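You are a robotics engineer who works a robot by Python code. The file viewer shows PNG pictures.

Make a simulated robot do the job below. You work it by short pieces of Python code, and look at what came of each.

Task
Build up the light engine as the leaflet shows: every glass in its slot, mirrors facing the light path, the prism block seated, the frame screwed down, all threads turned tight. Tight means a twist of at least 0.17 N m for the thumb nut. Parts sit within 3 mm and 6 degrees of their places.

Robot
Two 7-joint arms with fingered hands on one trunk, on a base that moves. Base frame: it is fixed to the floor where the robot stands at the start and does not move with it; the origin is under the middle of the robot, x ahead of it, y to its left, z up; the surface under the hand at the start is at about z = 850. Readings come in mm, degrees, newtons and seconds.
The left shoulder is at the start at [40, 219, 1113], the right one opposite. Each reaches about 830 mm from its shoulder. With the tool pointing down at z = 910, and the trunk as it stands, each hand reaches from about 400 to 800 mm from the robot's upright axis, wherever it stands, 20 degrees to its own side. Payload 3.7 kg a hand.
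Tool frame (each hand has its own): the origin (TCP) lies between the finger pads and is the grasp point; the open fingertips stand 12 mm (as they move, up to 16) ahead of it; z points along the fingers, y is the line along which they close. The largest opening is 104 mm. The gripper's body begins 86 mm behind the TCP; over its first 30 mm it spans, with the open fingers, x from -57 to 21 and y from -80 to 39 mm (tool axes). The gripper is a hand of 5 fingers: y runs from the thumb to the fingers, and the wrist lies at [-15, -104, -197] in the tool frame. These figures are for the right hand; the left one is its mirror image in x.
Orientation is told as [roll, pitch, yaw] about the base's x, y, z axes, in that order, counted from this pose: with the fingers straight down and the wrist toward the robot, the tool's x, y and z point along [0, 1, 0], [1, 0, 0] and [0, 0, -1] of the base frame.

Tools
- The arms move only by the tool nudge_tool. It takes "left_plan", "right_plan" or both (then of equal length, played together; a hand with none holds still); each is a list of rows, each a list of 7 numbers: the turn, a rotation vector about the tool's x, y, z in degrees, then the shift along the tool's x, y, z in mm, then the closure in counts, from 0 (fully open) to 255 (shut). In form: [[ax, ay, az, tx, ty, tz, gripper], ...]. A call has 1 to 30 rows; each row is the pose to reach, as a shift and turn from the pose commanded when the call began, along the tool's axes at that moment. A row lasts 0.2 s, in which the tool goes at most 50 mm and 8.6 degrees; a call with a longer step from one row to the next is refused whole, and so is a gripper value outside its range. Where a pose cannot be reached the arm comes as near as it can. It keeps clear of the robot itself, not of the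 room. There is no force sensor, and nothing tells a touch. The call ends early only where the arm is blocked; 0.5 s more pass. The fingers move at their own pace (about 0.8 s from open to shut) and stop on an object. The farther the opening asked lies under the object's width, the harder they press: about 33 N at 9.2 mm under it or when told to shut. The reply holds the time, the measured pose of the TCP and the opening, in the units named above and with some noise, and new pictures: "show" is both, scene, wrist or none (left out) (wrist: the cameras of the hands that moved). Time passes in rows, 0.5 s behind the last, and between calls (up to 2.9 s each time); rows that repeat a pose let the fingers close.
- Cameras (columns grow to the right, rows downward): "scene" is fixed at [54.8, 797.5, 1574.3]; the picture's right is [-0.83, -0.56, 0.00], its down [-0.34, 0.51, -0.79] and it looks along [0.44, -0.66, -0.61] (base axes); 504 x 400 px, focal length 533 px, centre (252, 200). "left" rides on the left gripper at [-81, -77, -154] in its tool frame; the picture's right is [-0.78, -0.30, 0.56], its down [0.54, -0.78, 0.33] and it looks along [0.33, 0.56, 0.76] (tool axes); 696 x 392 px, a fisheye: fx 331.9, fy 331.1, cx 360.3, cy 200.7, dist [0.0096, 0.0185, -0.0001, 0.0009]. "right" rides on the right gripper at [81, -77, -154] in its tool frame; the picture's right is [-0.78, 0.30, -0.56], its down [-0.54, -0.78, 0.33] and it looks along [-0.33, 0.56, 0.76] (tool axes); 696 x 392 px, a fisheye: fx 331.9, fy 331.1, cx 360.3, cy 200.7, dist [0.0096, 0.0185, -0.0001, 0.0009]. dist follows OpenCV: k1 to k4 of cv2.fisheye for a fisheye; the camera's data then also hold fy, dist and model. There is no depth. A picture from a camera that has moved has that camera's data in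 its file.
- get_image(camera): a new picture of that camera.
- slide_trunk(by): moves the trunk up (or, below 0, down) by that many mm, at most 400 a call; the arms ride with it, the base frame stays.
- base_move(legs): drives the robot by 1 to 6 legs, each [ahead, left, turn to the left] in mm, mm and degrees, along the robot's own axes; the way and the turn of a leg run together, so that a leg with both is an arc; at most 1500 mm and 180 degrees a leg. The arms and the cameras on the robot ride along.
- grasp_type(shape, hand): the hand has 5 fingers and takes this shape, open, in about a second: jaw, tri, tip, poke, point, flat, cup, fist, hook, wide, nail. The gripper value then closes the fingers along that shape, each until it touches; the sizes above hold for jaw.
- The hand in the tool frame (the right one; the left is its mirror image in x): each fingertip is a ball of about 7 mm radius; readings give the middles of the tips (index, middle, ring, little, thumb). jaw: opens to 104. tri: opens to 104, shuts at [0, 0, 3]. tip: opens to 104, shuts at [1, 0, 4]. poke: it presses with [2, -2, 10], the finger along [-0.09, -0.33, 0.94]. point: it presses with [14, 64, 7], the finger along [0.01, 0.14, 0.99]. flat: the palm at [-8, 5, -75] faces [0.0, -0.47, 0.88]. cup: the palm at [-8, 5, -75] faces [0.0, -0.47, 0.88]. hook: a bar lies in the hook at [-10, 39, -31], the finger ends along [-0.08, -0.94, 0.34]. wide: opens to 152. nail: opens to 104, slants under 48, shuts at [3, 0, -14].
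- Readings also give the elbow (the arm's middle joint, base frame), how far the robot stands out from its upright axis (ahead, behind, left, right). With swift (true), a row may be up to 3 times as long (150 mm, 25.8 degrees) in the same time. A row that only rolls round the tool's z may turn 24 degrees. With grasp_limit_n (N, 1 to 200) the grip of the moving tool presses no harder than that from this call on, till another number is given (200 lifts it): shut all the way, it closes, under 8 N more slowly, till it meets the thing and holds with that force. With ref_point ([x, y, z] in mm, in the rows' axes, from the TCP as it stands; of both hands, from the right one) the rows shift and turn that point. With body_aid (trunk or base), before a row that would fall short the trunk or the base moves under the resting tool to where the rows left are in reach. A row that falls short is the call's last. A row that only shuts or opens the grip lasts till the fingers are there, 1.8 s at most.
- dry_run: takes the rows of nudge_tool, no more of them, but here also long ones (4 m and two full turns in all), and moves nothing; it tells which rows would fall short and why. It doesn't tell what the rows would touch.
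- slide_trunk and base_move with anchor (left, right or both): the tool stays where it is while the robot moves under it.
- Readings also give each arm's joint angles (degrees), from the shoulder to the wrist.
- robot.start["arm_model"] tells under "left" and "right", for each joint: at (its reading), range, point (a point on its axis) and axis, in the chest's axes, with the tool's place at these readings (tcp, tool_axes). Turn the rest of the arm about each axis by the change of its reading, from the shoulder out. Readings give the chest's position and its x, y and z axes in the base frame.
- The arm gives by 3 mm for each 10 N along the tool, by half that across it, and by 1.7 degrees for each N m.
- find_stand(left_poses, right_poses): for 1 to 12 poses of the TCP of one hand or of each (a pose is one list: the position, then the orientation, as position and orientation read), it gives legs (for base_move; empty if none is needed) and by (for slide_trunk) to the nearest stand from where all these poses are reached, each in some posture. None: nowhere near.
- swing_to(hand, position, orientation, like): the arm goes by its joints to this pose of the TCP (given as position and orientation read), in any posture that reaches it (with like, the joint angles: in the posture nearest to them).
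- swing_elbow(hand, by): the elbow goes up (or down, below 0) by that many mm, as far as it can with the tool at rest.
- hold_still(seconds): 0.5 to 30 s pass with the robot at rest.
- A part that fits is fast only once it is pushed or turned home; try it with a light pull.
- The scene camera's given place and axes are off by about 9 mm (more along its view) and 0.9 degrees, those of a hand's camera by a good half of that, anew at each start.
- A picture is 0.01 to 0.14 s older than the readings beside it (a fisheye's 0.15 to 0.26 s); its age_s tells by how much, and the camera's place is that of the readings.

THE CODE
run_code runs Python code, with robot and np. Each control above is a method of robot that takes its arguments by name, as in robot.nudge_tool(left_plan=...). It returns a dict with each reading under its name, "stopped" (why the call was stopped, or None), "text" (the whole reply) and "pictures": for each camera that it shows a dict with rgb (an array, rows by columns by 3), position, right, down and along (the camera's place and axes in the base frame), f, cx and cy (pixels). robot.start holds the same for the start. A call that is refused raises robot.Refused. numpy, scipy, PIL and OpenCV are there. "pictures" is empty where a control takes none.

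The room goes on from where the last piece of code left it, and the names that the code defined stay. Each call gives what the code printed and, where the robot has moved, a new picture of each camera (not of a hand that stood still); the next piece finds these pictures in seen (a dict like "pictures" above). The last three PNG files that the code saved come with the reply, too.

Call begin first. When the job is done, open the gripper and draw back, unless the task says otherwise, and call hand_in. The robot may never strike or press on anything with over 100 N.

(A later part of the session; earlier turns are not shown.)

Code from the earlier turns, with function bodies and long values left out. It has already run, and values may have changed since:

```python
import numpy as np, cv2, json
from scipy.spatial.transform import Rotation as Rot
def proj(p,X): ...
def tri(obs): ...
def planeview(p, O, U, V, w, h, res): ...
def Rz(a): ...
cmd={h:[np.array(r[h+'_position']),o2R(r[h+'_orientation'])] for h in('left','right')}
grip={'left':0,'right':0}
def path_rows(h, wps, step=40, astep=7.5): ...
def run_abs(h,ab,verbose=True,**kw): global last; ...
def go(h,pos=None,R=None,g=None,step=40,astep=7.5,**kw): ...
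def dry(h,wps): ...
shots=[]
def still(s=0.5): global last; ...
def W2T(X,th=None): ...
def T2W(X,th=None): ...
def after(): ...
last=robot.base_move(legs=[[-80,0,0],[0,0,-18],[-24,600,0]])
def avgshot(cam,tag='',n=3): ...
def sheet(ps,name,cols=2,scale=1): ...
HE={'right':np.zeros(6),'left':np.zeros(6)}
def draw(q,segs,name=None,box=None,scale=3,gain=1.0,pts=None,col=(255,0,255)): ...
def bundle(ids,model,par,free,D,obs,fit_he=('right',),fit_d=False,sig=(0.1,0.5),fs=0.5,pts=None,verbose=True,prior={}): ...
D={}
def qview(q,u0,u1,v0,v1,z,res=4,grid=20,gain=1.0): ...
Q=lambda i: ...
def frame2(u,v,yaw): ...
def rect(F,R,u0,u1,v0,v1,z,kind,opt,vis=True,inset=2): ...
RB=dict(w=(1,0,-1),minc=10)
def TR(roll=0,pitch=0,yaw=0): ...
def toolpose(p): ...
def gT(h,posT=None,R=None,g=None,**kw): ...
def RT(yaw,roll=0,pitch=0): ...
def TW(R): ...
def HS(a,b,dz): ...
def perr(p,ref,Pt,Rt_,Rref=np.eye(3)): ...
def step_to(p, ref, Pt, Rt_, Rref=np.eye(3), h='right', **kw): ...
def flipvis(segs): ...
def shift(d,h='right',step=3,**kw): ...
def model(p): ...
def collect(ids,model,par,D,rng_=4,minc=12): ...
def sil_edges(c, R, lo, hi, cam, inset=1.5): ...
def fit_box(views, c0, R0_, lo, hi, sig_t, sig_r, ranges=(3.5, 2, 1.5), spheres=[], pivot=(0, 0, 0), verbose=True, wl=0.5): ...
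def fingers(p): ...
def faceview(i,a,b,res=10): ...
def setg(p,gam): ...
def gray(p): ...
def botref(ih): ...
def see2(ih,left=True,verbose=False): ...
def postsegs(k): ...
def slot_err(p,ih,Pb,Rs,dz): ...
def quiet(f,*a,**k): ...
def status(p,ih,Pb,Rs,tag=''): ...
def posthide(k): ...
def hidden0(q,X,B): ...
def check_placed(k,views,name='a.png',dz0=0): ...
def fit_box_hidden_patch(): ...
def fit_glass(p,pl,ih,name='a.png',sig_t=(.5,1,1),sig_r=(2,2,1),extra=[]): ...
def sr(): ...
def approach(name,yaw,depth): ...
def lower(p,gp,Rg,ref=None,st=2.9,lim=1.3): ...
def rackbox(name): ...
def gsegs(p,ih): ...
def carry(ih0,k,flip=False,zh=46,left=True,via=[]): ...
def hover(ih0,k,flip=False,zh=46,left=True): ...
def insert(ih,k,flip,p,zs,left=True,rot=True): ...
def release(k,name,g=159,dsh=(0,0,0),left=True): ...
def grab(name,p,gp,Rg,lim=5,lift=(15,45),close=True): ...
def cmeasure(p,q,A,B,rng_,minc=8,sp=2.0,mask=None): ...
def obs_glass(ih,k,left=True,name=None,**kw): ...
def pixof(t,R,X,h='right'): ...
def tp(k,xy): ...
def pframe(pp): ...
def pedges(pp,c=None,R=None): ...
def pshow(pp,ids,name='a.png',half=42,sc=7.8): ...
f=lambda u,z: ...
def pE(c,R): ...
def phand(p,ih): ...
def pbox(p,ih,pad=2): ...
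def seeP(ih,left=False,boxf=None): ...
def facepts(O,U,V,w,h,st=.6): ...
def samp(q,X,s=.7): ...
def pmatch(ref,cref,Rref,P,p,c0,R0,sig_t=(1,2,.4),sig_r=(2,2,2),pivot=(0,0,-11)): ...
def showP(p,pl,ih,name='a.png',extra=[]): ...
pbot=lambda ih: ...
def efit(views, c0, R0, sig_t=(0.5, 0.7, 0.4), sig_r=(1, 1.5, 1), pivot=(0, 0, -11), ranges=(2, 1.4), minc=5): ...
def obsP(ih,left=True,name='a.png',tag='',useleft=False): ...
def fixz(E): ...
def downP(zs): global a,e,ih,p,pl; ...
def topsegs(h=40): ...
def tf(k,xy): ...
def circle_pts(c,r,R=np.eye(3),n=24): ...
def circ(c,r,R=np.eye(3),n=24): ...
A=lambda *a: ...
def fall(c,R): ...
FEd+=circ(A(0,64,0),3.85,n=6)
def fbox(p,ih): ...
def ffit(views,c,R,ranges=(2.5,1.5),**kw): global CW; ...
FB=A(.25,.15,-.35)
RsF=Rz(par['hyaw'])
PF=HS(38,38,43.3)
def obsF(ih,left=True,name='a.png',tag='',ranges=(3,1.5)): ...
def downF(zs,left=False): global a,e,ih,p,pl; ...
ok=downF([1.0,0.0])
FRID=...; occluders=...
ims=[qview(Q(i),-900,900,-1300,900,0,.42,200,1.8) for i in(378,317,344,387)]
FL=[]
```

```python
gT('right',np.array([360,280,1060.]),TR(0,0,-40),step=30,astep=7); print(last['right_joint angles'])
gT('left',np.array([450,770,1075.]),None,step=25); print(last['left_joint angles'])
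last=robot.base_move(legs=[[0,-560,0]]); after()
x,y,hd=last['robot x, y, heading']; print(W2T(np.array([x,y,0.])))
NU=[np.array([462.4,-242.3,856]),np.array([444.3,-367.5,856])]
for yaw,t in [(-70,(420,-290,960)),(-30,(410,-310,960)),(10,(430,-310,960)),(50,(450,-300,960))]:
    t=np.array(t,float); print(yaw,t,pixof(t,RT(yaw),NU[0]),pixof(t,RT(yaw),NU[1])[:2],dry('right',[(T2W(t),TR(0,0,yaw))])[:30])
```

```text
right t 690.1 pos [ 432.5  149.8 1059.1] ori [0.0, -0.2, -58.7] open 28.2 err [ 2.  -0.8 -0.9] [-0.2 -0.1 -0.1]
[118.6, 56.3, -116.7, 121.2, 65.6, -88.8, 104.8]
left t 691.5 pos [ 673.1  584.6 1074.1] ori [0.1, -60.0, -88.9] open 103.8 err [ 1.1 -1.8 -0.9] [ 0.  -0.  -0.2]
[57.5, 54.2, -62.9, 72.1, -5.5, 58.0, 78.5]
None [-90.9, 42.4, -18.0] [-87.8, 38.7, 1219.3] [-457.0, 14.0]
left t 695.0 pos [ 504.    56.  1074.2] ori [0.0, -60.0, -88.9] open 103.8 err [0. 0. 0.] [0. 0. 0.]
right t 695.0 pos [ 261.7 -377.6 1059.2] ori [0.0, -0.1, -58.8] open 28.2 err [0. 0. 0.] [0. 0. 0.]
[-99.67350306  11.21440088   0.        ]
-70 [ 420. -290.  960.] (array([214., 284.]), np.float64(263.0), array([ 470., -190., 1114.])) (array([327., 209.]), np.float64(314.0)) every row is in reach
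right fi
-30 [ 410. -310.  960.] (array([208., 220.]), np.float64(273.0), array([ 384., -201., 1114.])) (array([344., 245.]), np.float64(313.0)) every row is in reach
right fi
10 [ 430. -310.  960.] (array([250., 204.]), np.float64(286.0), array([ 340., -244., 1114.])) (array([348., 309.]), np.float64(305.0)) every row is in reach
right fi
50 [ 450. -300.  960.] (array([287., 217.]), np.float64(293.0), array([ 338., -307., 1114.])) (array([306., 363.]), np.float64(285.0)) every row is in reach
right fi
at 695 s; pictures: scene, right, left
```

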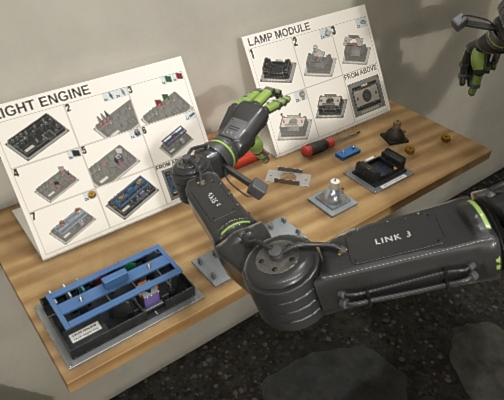

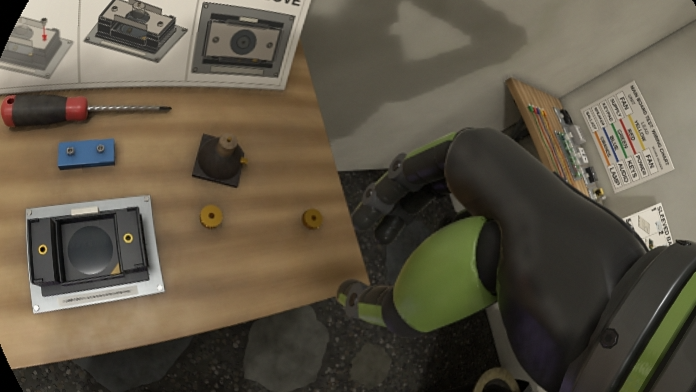

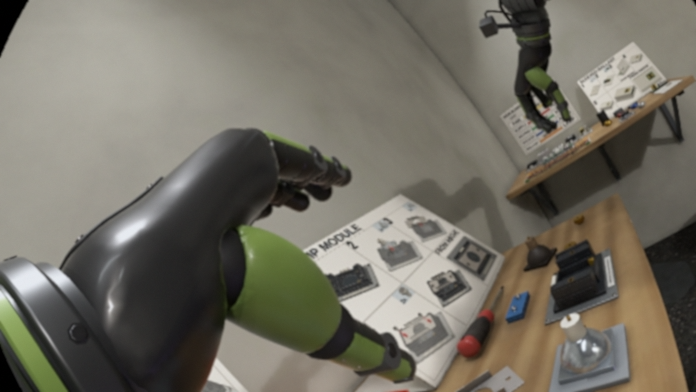

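```python
def shotn(tag='',n=3):
    still(.7); ps=[robot.get_image(camera='right')['pictures']['right'] for i in range(n)]
    p=avgshot('right',tag,1); ps.append(dict(p)); p['rgb']=np.clip(np.mean([q['rgb'] for q in ps],0)+.5,0,255).astype(np.uint8)
    print('  cam pos sd',np.std([q['position'] for q in ps],0).round(2)); p['position']=np.mean([q['position'] for q in ps],0)
    Rm=Rot.from_matrix([np.c_[q['right'],q['down'],q['along']] for q in ps]).mean().as_matrix(); p['right'],p['down'],p['along']=Rm.T
    D[p['id']]=np.array([0,0,-.1,0,0,0.]); p['true']=toolpose(p); return p
NV=[]
for R_,t in [(TR(0,0,-70),(420,-300,945)),(TR(0,0,-30),(405,-330,940)),(TR(0,0,10),(425,-330,940)),(TR(0,0,50),(450,-320,945))]:
    gT('right',np.array(t,float),R_,step=20,astep=6); print(last['right_joint angles']); NV.append(shotn('nut')['id'])
ims=[]
for X in NU:
    for i in NV:
        q=Q(i); c=proj(q,X).astype(int); ims.append(draw(q,[],None,(c[0]-30,c[1]-30,c[0]+30,c[1]+30),8,1.3))
sheet(ims,'a.png',4); sheet([qview(Q(i),330,640,-440,-60,851,2.5,20,1.2) for i in NV],'b.png',2); print(NV)
```

```text
right t 696.9 pos [ 301.3 -419.1  944.1] ori [0.0, -0.2, -88.7] open 28.2 err [-1.2 -0.9 -0.9] [-0.2 -0.  -0.1]
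[100.9, 43.0, -119.6, 98.3, 64.7, -89.6, 129.5]
  cam pos sd [0. 0. 0.]
right t 699.4 pos [ 277.6 -443.5  940.3] ori [-0.2, 0.2, -48.7] open 28.2 err [-1.1 -1.6  0.3] [ 0.   0.3 -0.1]
[104.3, 62.0, -123.1, 111.2, 48.9, -66.1, 94.1]
  cam pos sd [0. 0. 0.]
right t 702.5 pos [ 295.3 -449.1  939.9] ori [-0.1, 0.0, -8.6] open 28.2 err [-2.3 -0.8 -0.1] [-0.1  0.  -0. ]
[105.7, 67.6, -124.5, 102.0, 68.6, -36.8, 37.6]
  cam pos sd [0. 0. 0.]
right t 705.1 pos [ 323.9 -447.5  943.8] ori [0.2, 0.1, 31.6] open 28.2 err [-0.6 -0.8 -1.2] [0.1 0.2 0.2]
[92.5, 61.0, -108.6, 78.8, 121.8, -45.2, -47.1]
  cam pos sd [0. 0. 0.]
[414, 415, 416, 417]
at 706 s; pictures: scene, right, a.png, b.png
```

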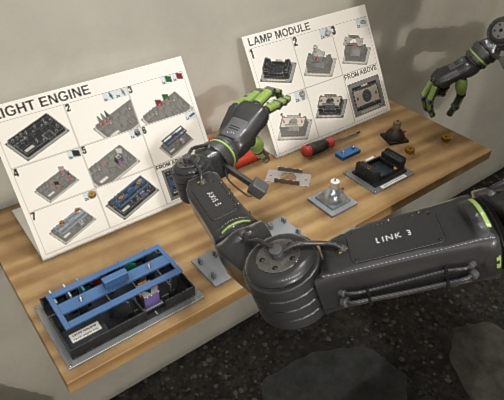

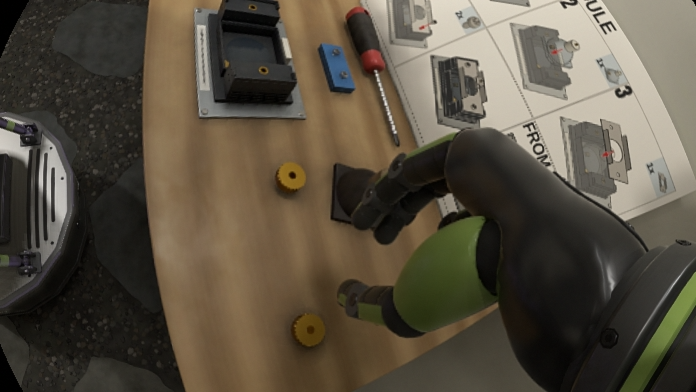

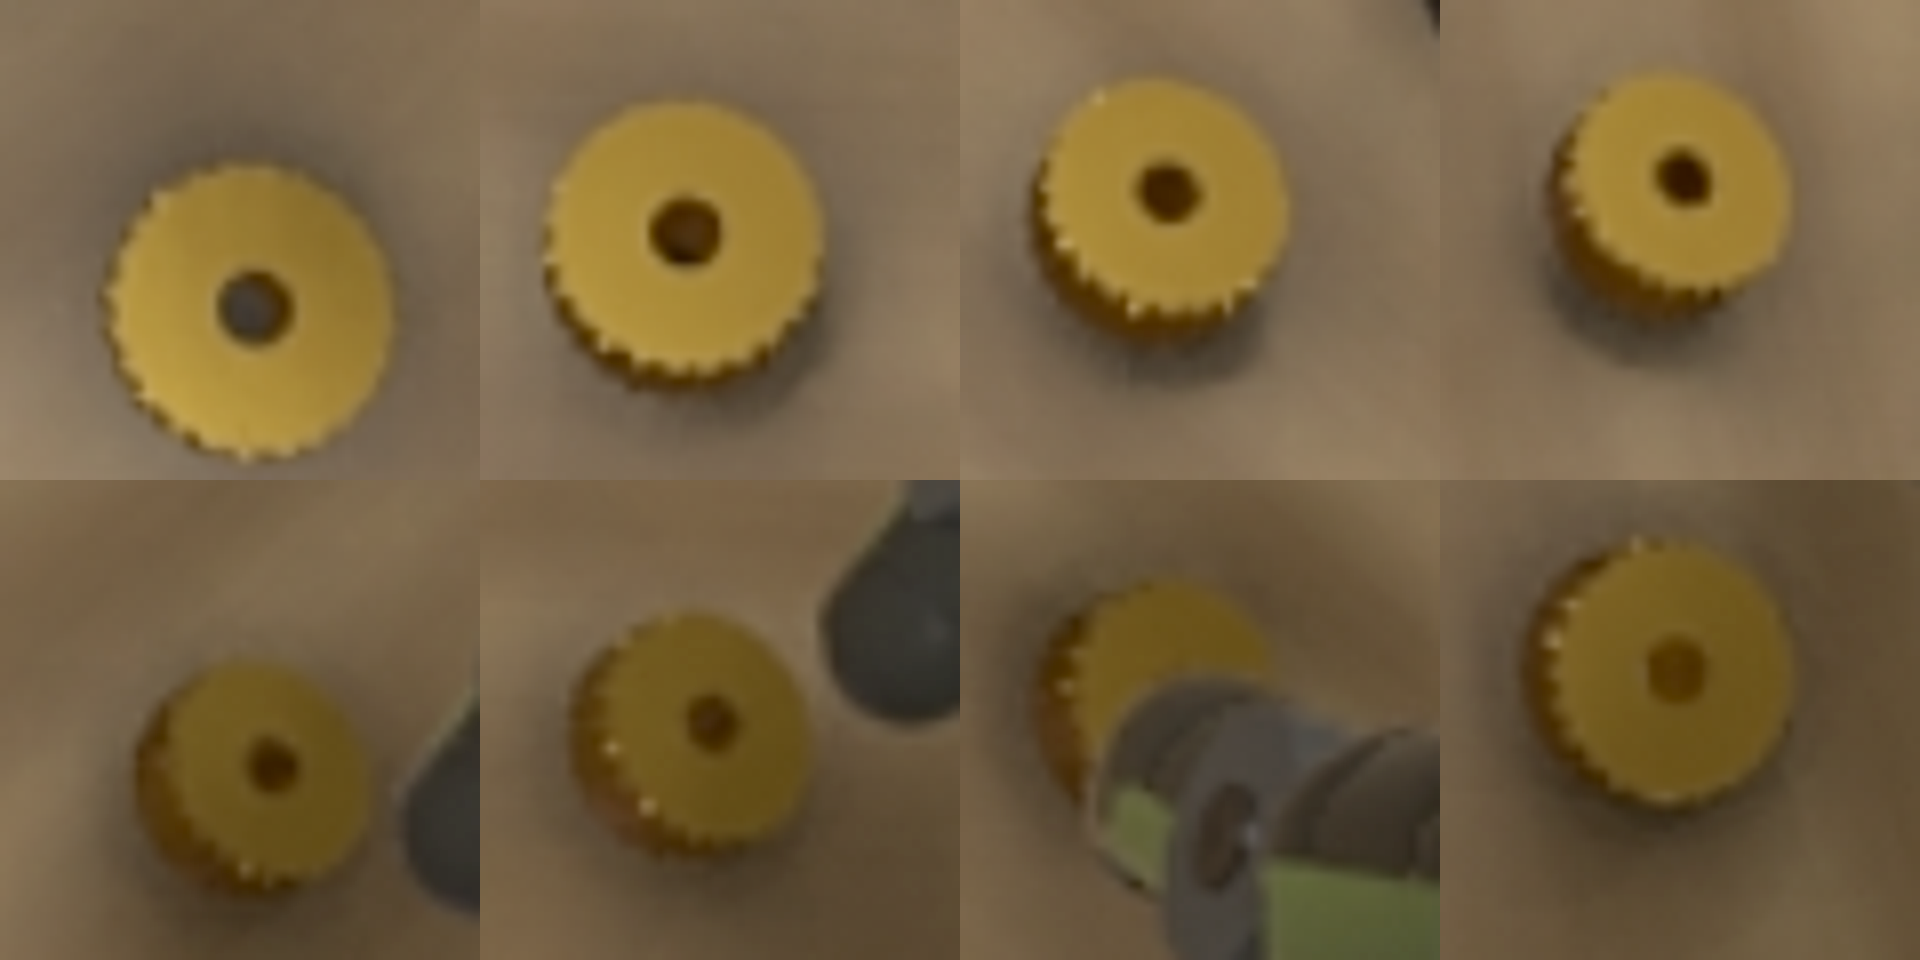

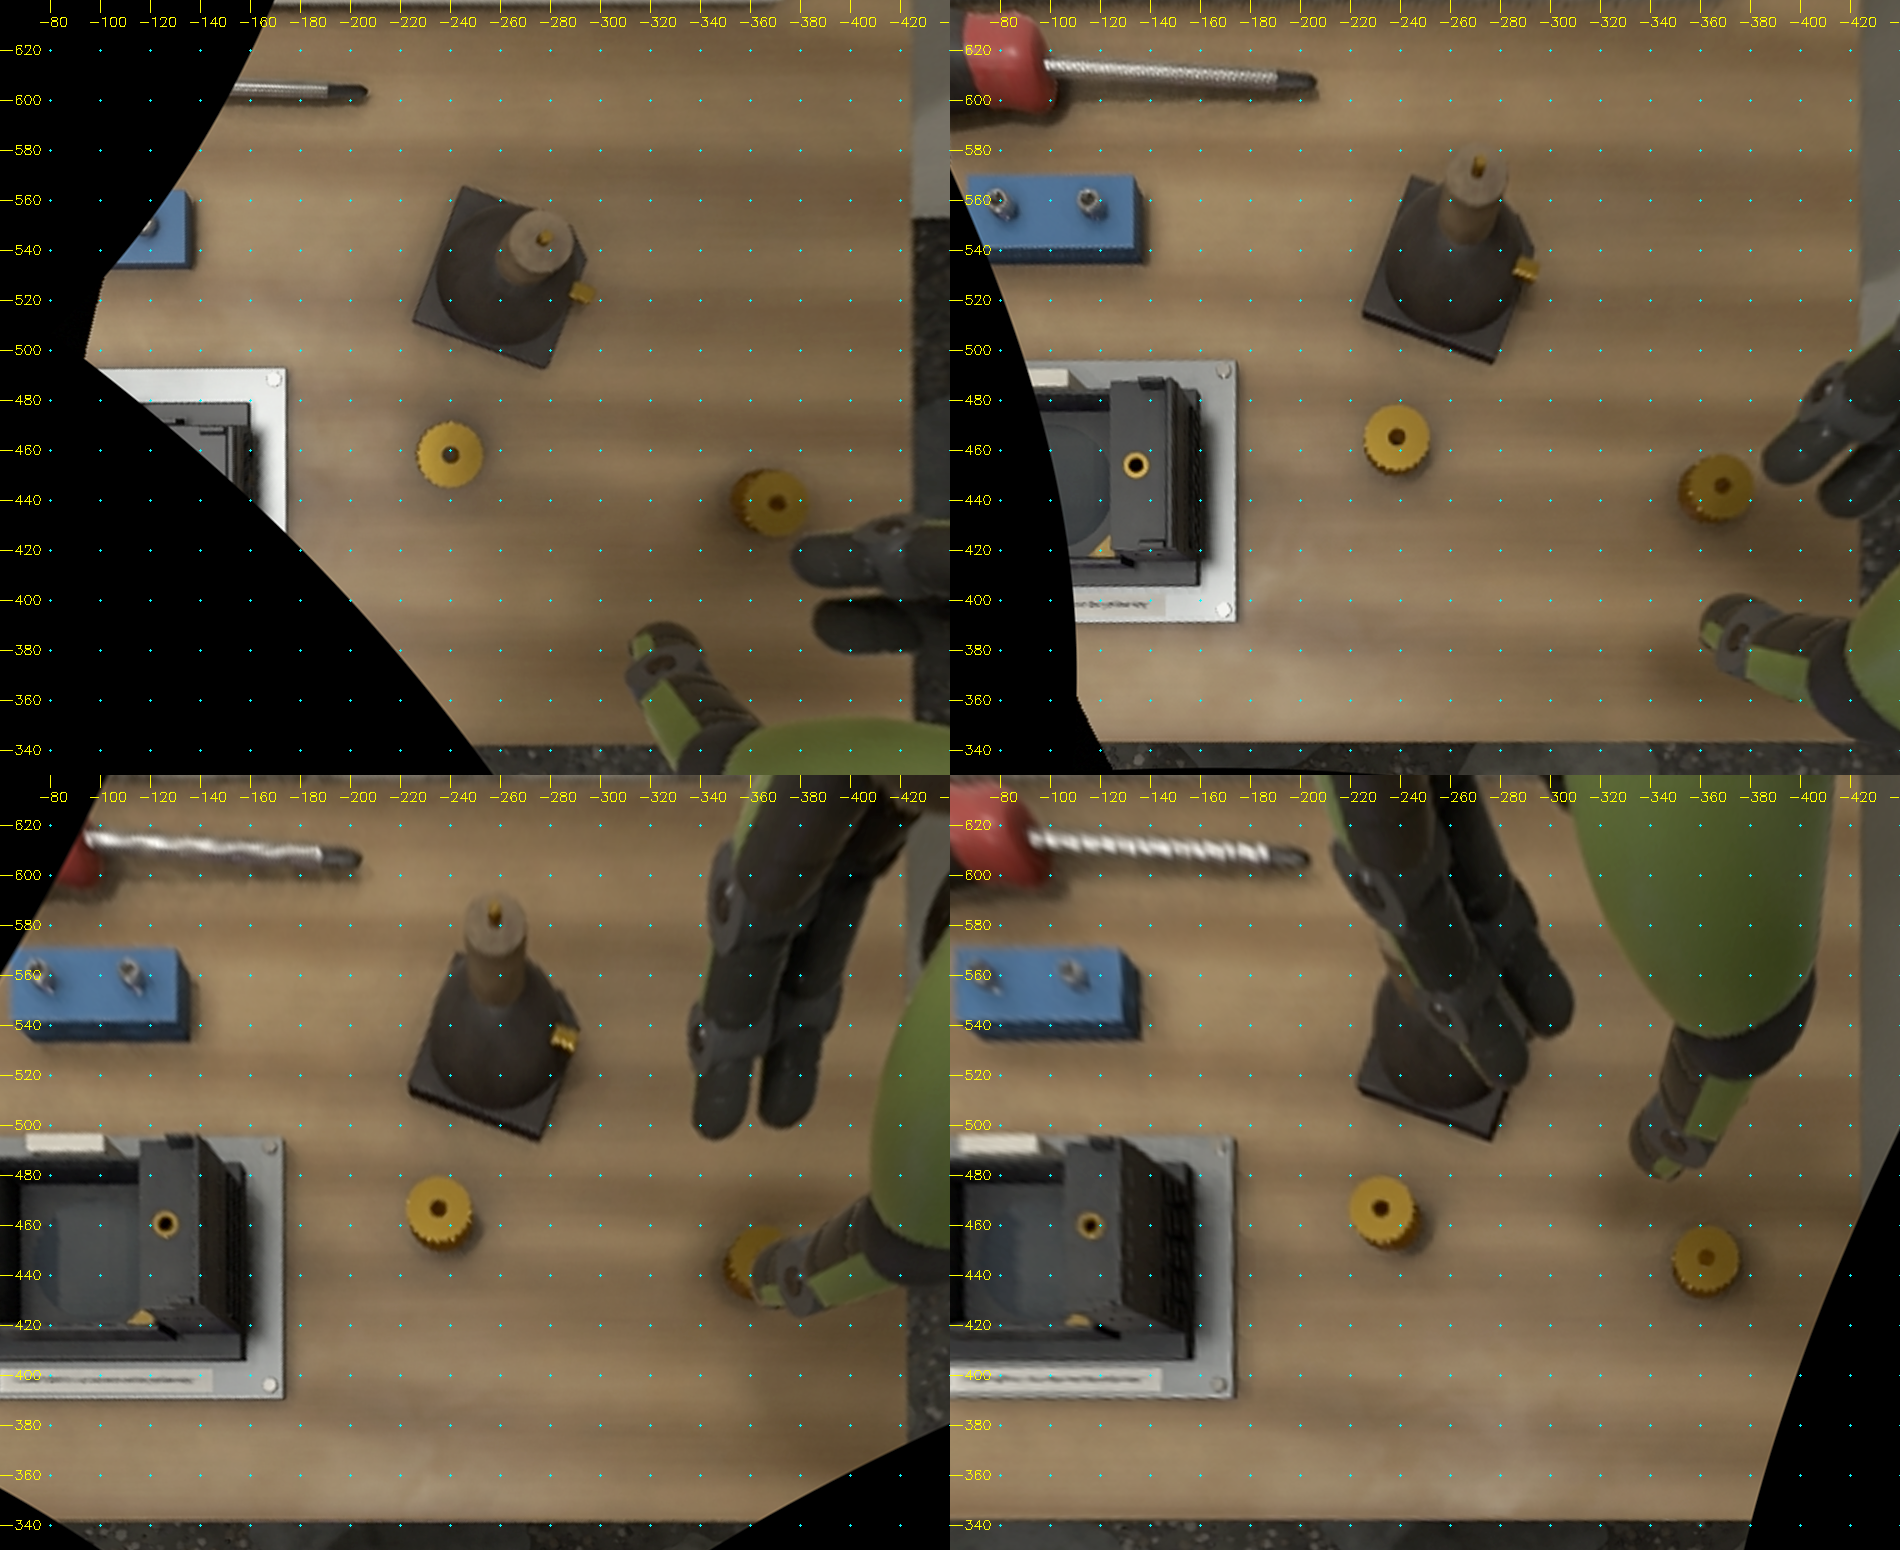

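```python
def tn(j,k,xy):
    q=Q(NV[k]); c=proj(q,NU[j]).astype(int)
    return q,(np.array(xy,float)-[480*k,480*j]+.5)/8-.5+c-30
print(tri([tn(0,0,(255,308)),tn(0,1,(686,232)),tn(0,2,(1167,192)),tn(0,3,(1683,178))]))
print(tri([tn(1,0,(272,765)),tn(1,1,(712,722)),tn(1,3,(1676,670))]))
print(RB,HE)
```

```text
(array([ 459.15656681, -237.50783305,  865.69898004]), [[-0.5, -0.3], [-0.2, 1.2], [1.0, 0.1], [-0.1, -0.5]])
(array([ 441.07874757, -360.15752511,  865.79772421]), [[-0.5, -0.1], [0.5, 0.9], [0.5, -0.4]])
{'w': (1, 0, -1), 'minc': 10} {'right': array([-0.25667193, -0.417176  ,  0.26588259, -2.06249199,  3.15925919,
        3.68790091]), 'left': array([-0.33810936,  0.72069198,  0.50968989, -2.57837653,  3.73575082,
       11.06482963])}
at 706 s; pictures: none, as the robot has not moved
```

```python
par2=dict(tu=342.,tyaw=0.,tv=-424.,tub=0.,zt=851.,mu0=392.,mu1=494.,mv0=-173.,mv1=-35.,myaw=0.,mz=854.7,mu0b=392.,mv0b=-173.5,
          lu=530.5,lv=-259.,lyaw=-20.,lh=27.,n0u=459.2,n0v=-237.5,n1u=441.1,n1v=-360.2,nz=865.7,tvb=0.)
def model2(p):
    T,R=frame2(p['tu'],p['tv'],p['tyaw']); z=p['zt']
    M=[(T(0,5,z),T(0,600,z),'up',dict(vis=[1,0,0],**RB)),(T(p['tub'],5,z),T(p['tub'],600,z),'up',dict(vis=[-1,0,0],w=(0,1,-.8),minc=6)),(T(330,0,z),T(5,0,z),'up',dict(vis=[0,1,0],**RB))]
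    F,R=frame2(0,0,0); c=np.array([443,-104,0.]); Rm=Rz(p['myaw']); F=lambda a,b,z:c+Rm@(A(a,b,z)-c)
    M+=rect(F,Rm,p['mu0'],p['mu1'],p['mv0'],p['mv1'],p['mz'],'down',RB)[:3]
    M+=flipvis(rect(F,Rm,p['mu0b'],p['mu1'],p['mv0b'],p['mv1'],z,'down',RB))[1:3]
    F,R=frame2(p['lu'],p['lv'],p['lyaw']); h=p['lh']
    M+=flipvis(rect(F,R,-h,h,-h,h,z,'down',dict(minc=15)))
    return M
NID=NV+[412,413]; print([ (shots[i]['cam'],shots[i]['tag']) for i in NID])
NID=NV
ptsN=[(NV[k],(lambda j:lambda p:A(p['n%du'%j],p['n%dv'%j],p['nz']))(j),tn(j,k,xy)[1]) for j,k,xy in[(0,0,(255,308)),(0,1,(686,232)),(0,2,(1167,192)),(0,3,(1683,178)),(1,0,(272,765)),(1,1,(712,722)),(1,3,(1676,670))]]
fr=[k for k in par2 if k not in('zt','mv1','tvb')]
for rg in(6,3.5,2.5):
    obs=collect(NID,model2,par2,D,rg); bundle(NID,model2,par2,fr,D,obs,fit_he=(),fit_d=True,sig=(.15,1.),fs=max(.4,rg/5),pts=ptsN,verbose=rg<3,prior={'mz':(854.7,.5),'tub':(-.5,.5)})
ims=[]
for i in NID:
    q=Q(i); ims.append(draw(q,[s[:2] for s in model2(par2)],None,(0,0,480,392),2,1.2,np.vstack([o[3] for o in obs if o[0]==i])))
sheet(ims,'a.png',2)
```

```text
[('right', 'nut'), ('right', 'nut'), ('right', 'nut'), ('right', 'nut'), ('right', 'floor'), ('right', 'floor')]
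med|r| {414: (0.1, 203), 415: (0.09, 285), 416: (0.19, 268), 417: (0.11, 265)}
{'tu': (342.93, 0.61), 'tyaw': (0.08, 0.08), 'tv': (-424.08, 0.73), 'tub': (-0.61, 0.14), 'mu0': (392.0, 1000.0), 'mu1': (493.51, 0.65), 'mv0': (-279.52, 19.39), 'myaw': (0.14, 0.09), 'mz': (854.27, 0.38), 'mu0b': (390.11, 0.59), 'mv0b': (-174.42, 0.61), 'lu': (528.83, 0.66), 'lv': (-259.75, 0.61), 'lyaw': (-20.04, 0.18), 'lh': (27.93, 0.12), 'n0u': (459.56, 0.61), 'n0v': (-237.38, 0.59), 'n1u': (441.35, 0.63), 'n1v': (-360.71, 0.67), 'nz': (864.55, 0.42)}
 D 414 [ 0.19 -0.03 -0.08  0.6  -0.37  0.45]
 D 415 [-0.2  -0.08 -0.04 -1.07  1.27 -0.38]
 D 416 [-0.19 -0.01  0.08  0.47 -0.18 -0.01]
 D 417 [ 0.06 -0.01  0.04 -0.   -0.71 -0.49]
at 706 s; pictures: a.png
```

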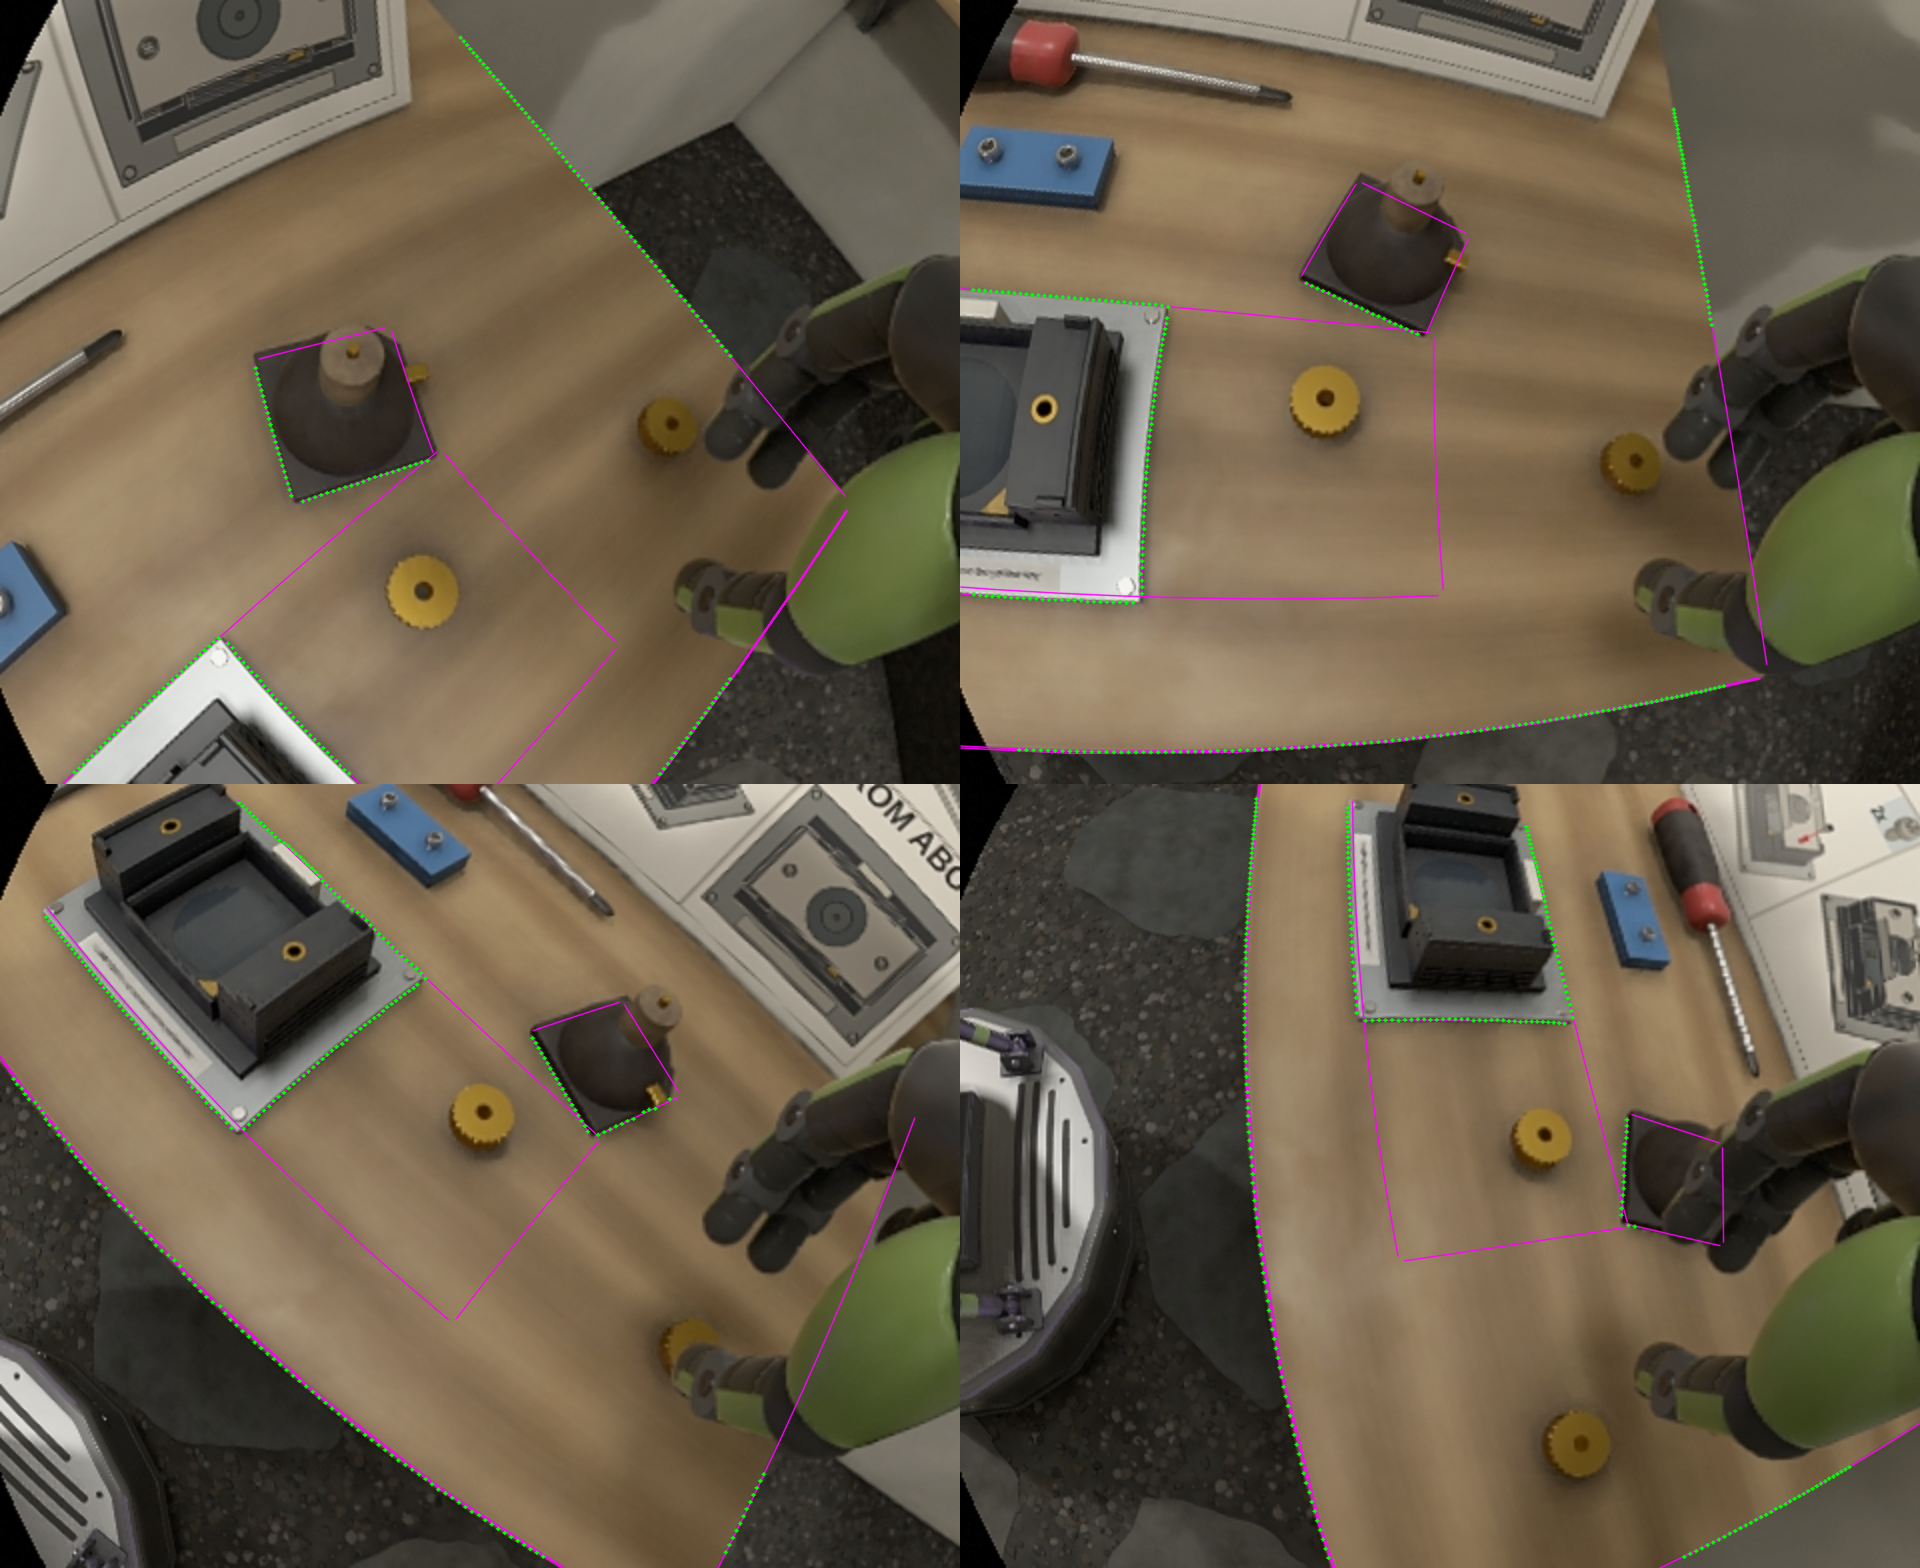

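```python
par2['mv0']=-173.8; par2['mu0']=390.7
def locate2(p,ranges=(6,3.5,2.5),sig=(.4,2.)):
    i=p['id']; D[i]=np.zeros(6)
    for rg in ranges:
        obs=collect([i],model2,par2,D,rg); sd=bundle([i],model2,par2,[],D,obs,fit_he=(),fit_d=True,sig=sig,fs=max(.4,rg/5),verbose=False)
    p['sd']=sd; p['true']=toolpose(p); p['obs']=obs; return p
def sr2(boxes=None):
    still(.7); p=avgshot('right','',2); D[p['id']]=np.zeros(6); p['true']=toolpose(p); p['boxes']=boxes(p) if boxes else []
    return locate2(p)
R_=TR(0,-50,-30); t=A(385,-345,925); print(pixof(t,RT(-30,0,-50),A(459.5,-237.4,860)),pixof(t,RT(-30,0,-50),A(441,-360,860)))
tx=dry('right',[(T2W(A(400,-340,960)),TR(0,0,-30)),(T2W(t),R_)]); print(tx)
if tx.startswith('every'):
    run_abs('right',path_rows('right',[(T2W(A(400,-340,960)),TR(0,0,-30),grip['right']),(T2W(t),R_,grip['right'])],20,6)); print(last['right_joint angles'])
    p=sr2(); print(D[p['id']].round(2),p['sd'].round(2))
    N0=A(par2['n0u'],par2['n0v'],par2['nz']); ims=[]
    for i in(p['id'],417,415):
        q=Q(i); c=proj(q,N0-[0,0,6]).astype(int)
        ims+=[draw(q,[],None,(c[0]-26,c[1]-26,c[0]+26,c[1]+26),12,1.5),draw(q,circ(N0,12.3)+circ(N0-[0,0,10],12.3)+circ(N0,3.2)+circ(N0-[0,0,13.6],7),None,(c[0]-26,c[1]-26,c[0]+26,c[1]+26),12,1.5)]
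    sheet(ims[::2]+ims[1::2],'a.png',3)
```

```text
(array([115., 227.]), np.float64(213.0), array([ 280., -191.,  965.])) (array([276., 288.]), np.float64(256.0), array([ 280., -191.,  965.]))
every row is in reach
right fingertips at the last pose, as now bent (base frame): [[272.0, -458.0, 939.0], [259.0, -470.0, 940.0], [205.0, -433.0, 956.0], [192.0, -435.0, 958.0], [246.0, -442.0, 906.0]]
right t 711.4 pos [ 254.2 -451.9  926.5] ori [-0.4, -50.1, -48.1] open 28.2 err [-0.8 -2.2  1.5] [-0.2  0.1  0.2]
[68.9, 59.5, -119.7, 118.1, -27.3, -100.0, 125.1]
[-0.03 -0.01  0.03 -1.13 -0.15  0.45] [0.14 0.1  0.19 1.16 0.86 0.48]
at 712 s; pictures: scene, right, a.png
```

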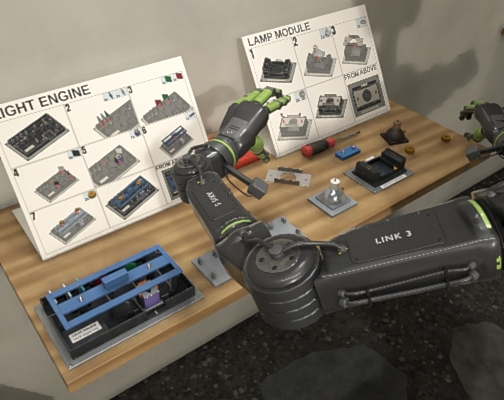

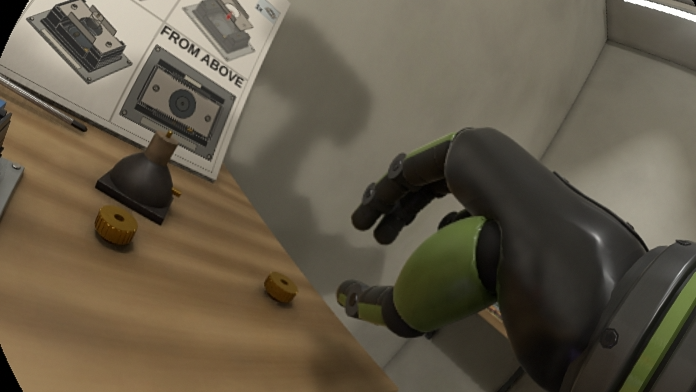

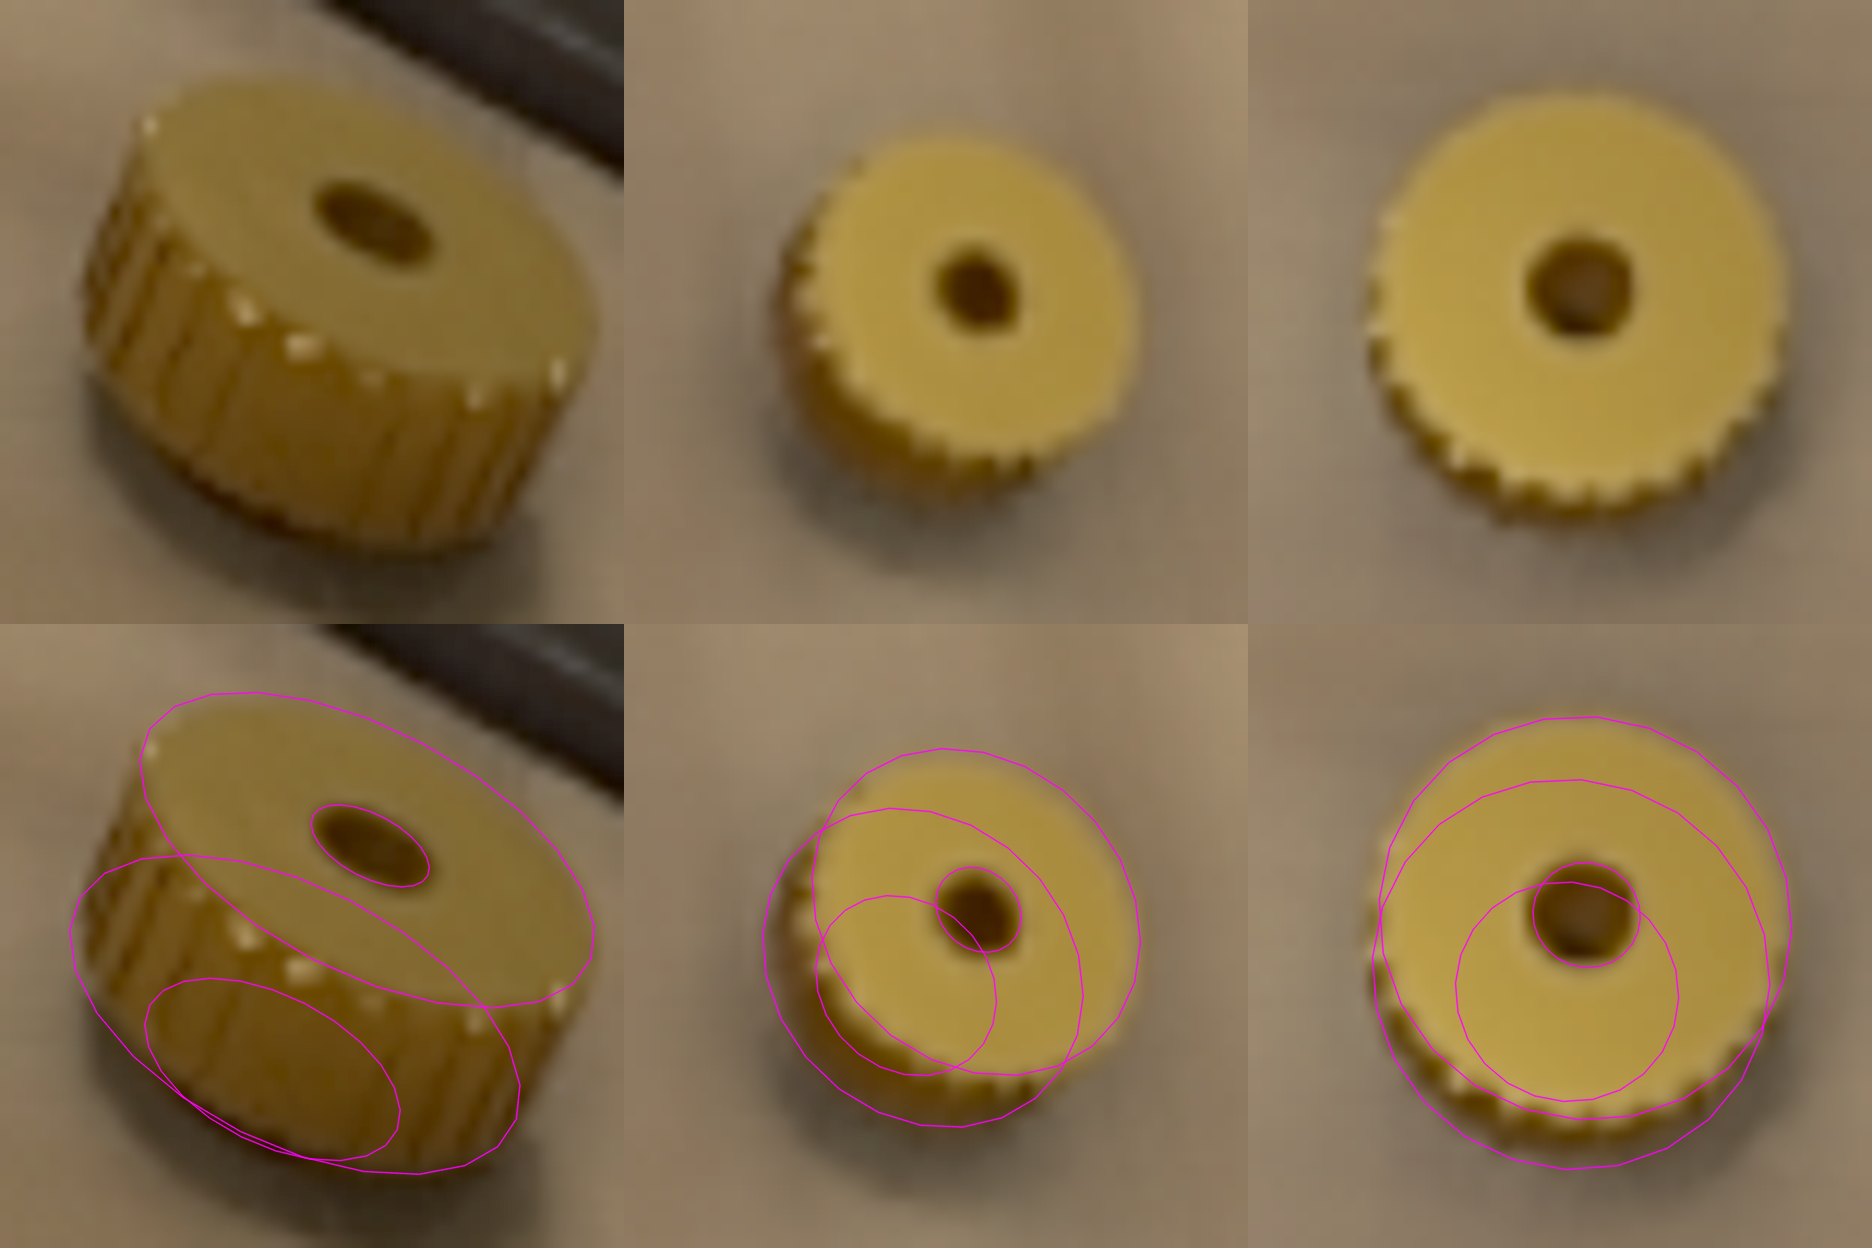

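```python
NH=13.8
def hole(p,X,r=6.):
    # centre of the dark hole near X (on the plane z=X[2]); returns point and pixel
    q=Q(p['id']); res=10; im=planeview(q,X+A(r,r,0),[0,-1,0],[-1,0,0],2*r,2*r,res).astype(float); g=im[...,0]+im[...,1]
    yy,xx=np.mgrid[:g.shape[0],:g.shape[1]]/res; c=A(r,r)
    for it in range(5):
        d=np.hypot(yy-c[0],xx-c[1]); ring=(d>4.3)&(d<5.6); Am=np.c_[np.ones(ring.sum()),yy[ring],xx[ring]]; k=np.linalg.lstsq(Am,g[ring],rcond=None)[0]
        rel=g/(k[0]+k[1]*yy+k[2]*xx); lo=np.percentile(rel[d<2.3],70); w=np.clip((1-rel)/(1-lo),0,1)*(d<4.4); w=np.clip((w-.2)/.6,0,1)
        c=A((w*yy).sum(),(w*xx).sum())/w.sum()
    P=X+A(r-c[0],r-c[1],0); return P,np.sqrt(w.sum()/np.pi)/res,lo
def nutsegs(c,R=np.eye(3)): return circ(c,12.2,R)+circ(c-R@A(0,0,10),12.2,R)+circ(c,3.2,R)
def showN(p,c,R=np.eye(3),name='a.png',extra=[],pl=None):
    q=Q(p['id']); box=(305,205,415,325); im=draw(q,nutsegs(c,R)+extra,None,box,8,1.5); t,Rt=p['true']
    ims=[im]
    if pl:
        q=Q(pl['id']); cc=proj(q,c-[0,0,10]).astype(int); ims.append(draw(q,nutsegs(c,R)+extra,None,(cc[0]-35,cc[1]-35,cc[0]+35,cc[1]+35),13.5,1.5))
    sheet(ims,name,len(ims))
GN=A(-.4,.5,3.4-4.0)   # top centre of the nut in the tool frame at the grip
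N0=A(par2['n0u'],par2['n0v'],851+NH); Rg=RT(-75)
run_abs('right',path_rows('right',[(T2W(A(400,-340,960)),TR(0,0,-30),182),(T2W(N0+[-10,-5,95]),TW(Rg),182),(T2W(N0+[0,0,32]),TW(Rg),182,12)],20,6)); print(last['right_joint angles'])
p=sr2(); print(D[p['id']].round(2),p['sd'].round(2),p['tips']); print(hole(p,N0),perr(p,GN,N0,Rg)); showN(p,N0)
```

```text
right t 717.1 pos [ 360.  -373.6  896.6] ori [-0.4, -0.1, -93.7] open 28.2 err [ 0.1 -2.1 -0.2] [-0.1  0.4 -0.1]
[82.2, 30.1, -100.7, 79.8, 56.6, -97.9, 128.6]
[ 0.15 -0.07 -0.09  0.83 -0.7   2.73] [0.1  0.11 0.09 0.54 0.21 0.52] [[7.8, 20.8, 4.0], [-9.2, 22.1, 4.2], [-25.2, -6.8, -55.7], [-36.0, -8.9, -61.6], [0.1, -24.0, 2.9]]
(array([ 459.66076965, -237.02048815,  864.8       ]), np.float64(2.739013696360284), np.float64(0.7873299646380614)) (array([ 2.9223632 ,  0.90531916, 35.59840982]), array([ 0.00588808,  0.17079577, -0.11990964]))
at 718 s; pictures: scene, right, a.png
```

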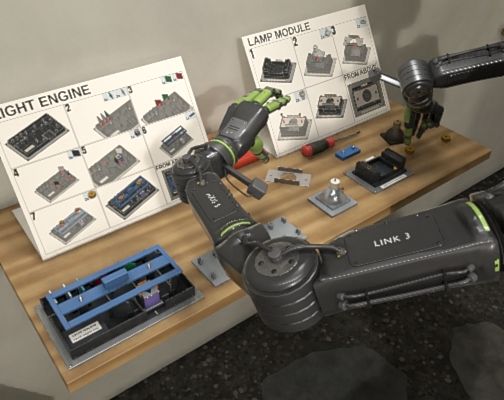

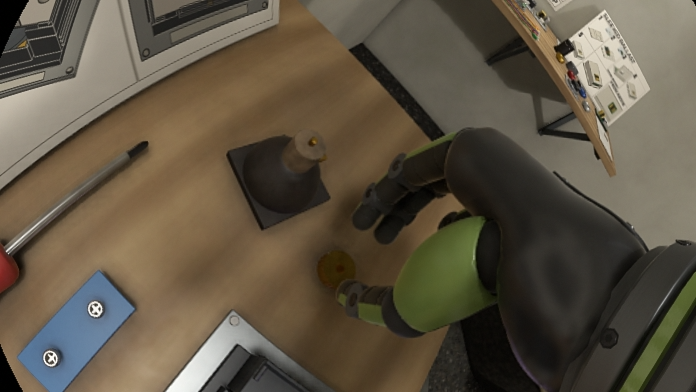

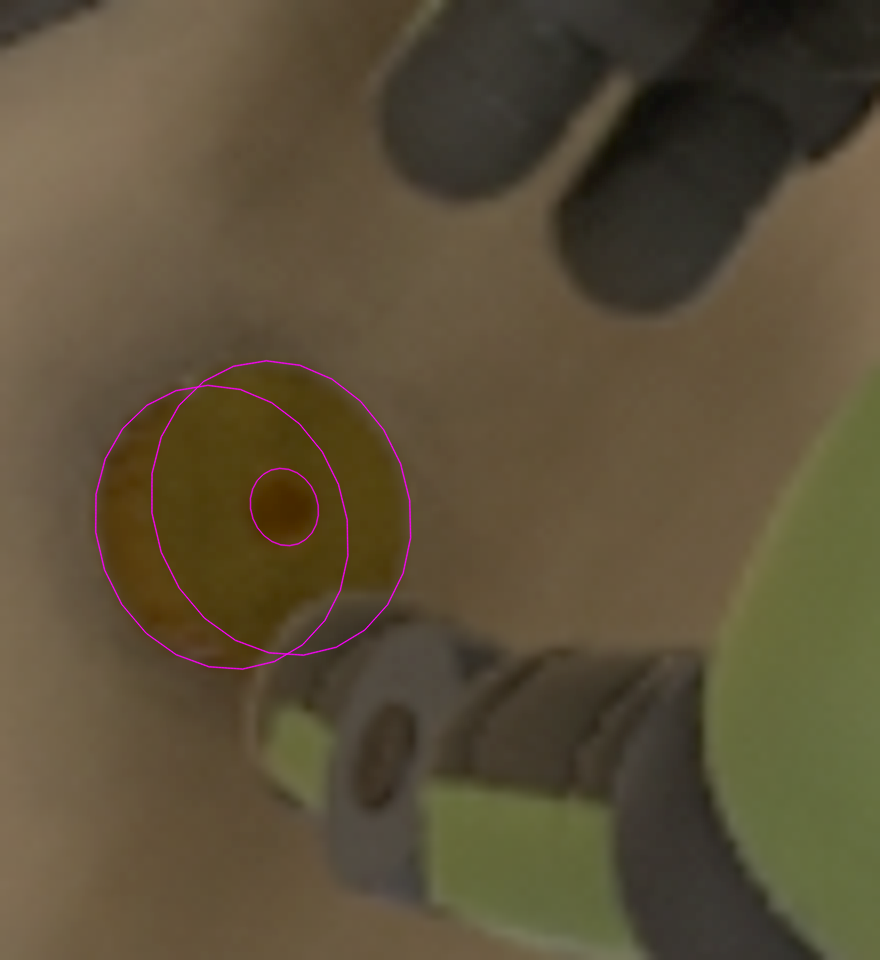

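```python
def lower2(p,gp,Rg,ref,see,zend=0.,st=2.9,lim=1.5):
    for k in range(12):
        e,an=perr(p,ref,gp+[0,0,zend],Rg)
        if e[2]<0.45 and np.abs(e[:2]).max()<.5: break
        d=-e*[.8,.8,1]; d[2]=max(d[2],-2*st) if np.abs(e[:2]).max()<lim else 0
        n=int(np.ceil(max(abs(d[2]),1e-3)/st))
        for j in range(n): shift(d/n)
        p=see(); e,an=perr(p,ref,gp,Rg); print(' lower',p['id'],e.round(2),an.round(2),'D',D[p['id']].round(2),'true-cmd',(p['true'][0]-W2T(cmd['right'][0])).round(1),'hole',(hole(p,gp)[0]-gp).round(2))
    return p
step_to(p,GN,N0+[0,0,20],Rg,step=8); p=sr2(); print(perr(p,GN,N0,Rg),D[p['id']].round(2))
p=lower2(p,N0,Rg,GN,sr2,zend=3); showN(p,N0)
```

```text
(array([ 0.44660213,  0.11521557, 19.97229786]), array([ 0.35221419, -0.10433298, -0.13143202])) [ 0.18 -0.17 -0.12  1.59 -0.36  2.66]
 lower 421 [-0.85  0.45 14.67] [ 0.31 -0.08 -0.08] D [ 0.16 -0.17 -0.11  2.65  0.94  2.56] true-cmd [2.7 2.  3.5] hole [-0.2  0.4  0. ]
 lower 422 [0.58 0.52 9.32] [ 0.24 -0.03 -0.11] D [ 0.05 -0.04 -0.12  1.44 -0.21  2.35] true-cmd [3.4 2.5 3.9] hole [-0.2   0.48  0.  ]
 lower 423 [-0.55 -0.73  3.34] [ 0.26 -0.07 -0.07] D [ 0.04 -0.06 -0.11  2.64  0.19  3.24] true-cmd [2.8 1.6 3.7] hole [-0.15  0.33  0.  ]
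 lower 424 [0.31 0.19 2.25] [ 0.24 -0.06 -0.11] D [ 0.02 -0.11 -0.05  2.11  1.48  2.41] true-cmd [3.2 2.  3. ] hole [-0.2   0.53  0.  ]
at 726 s; pictures: scene, right, a.png
```

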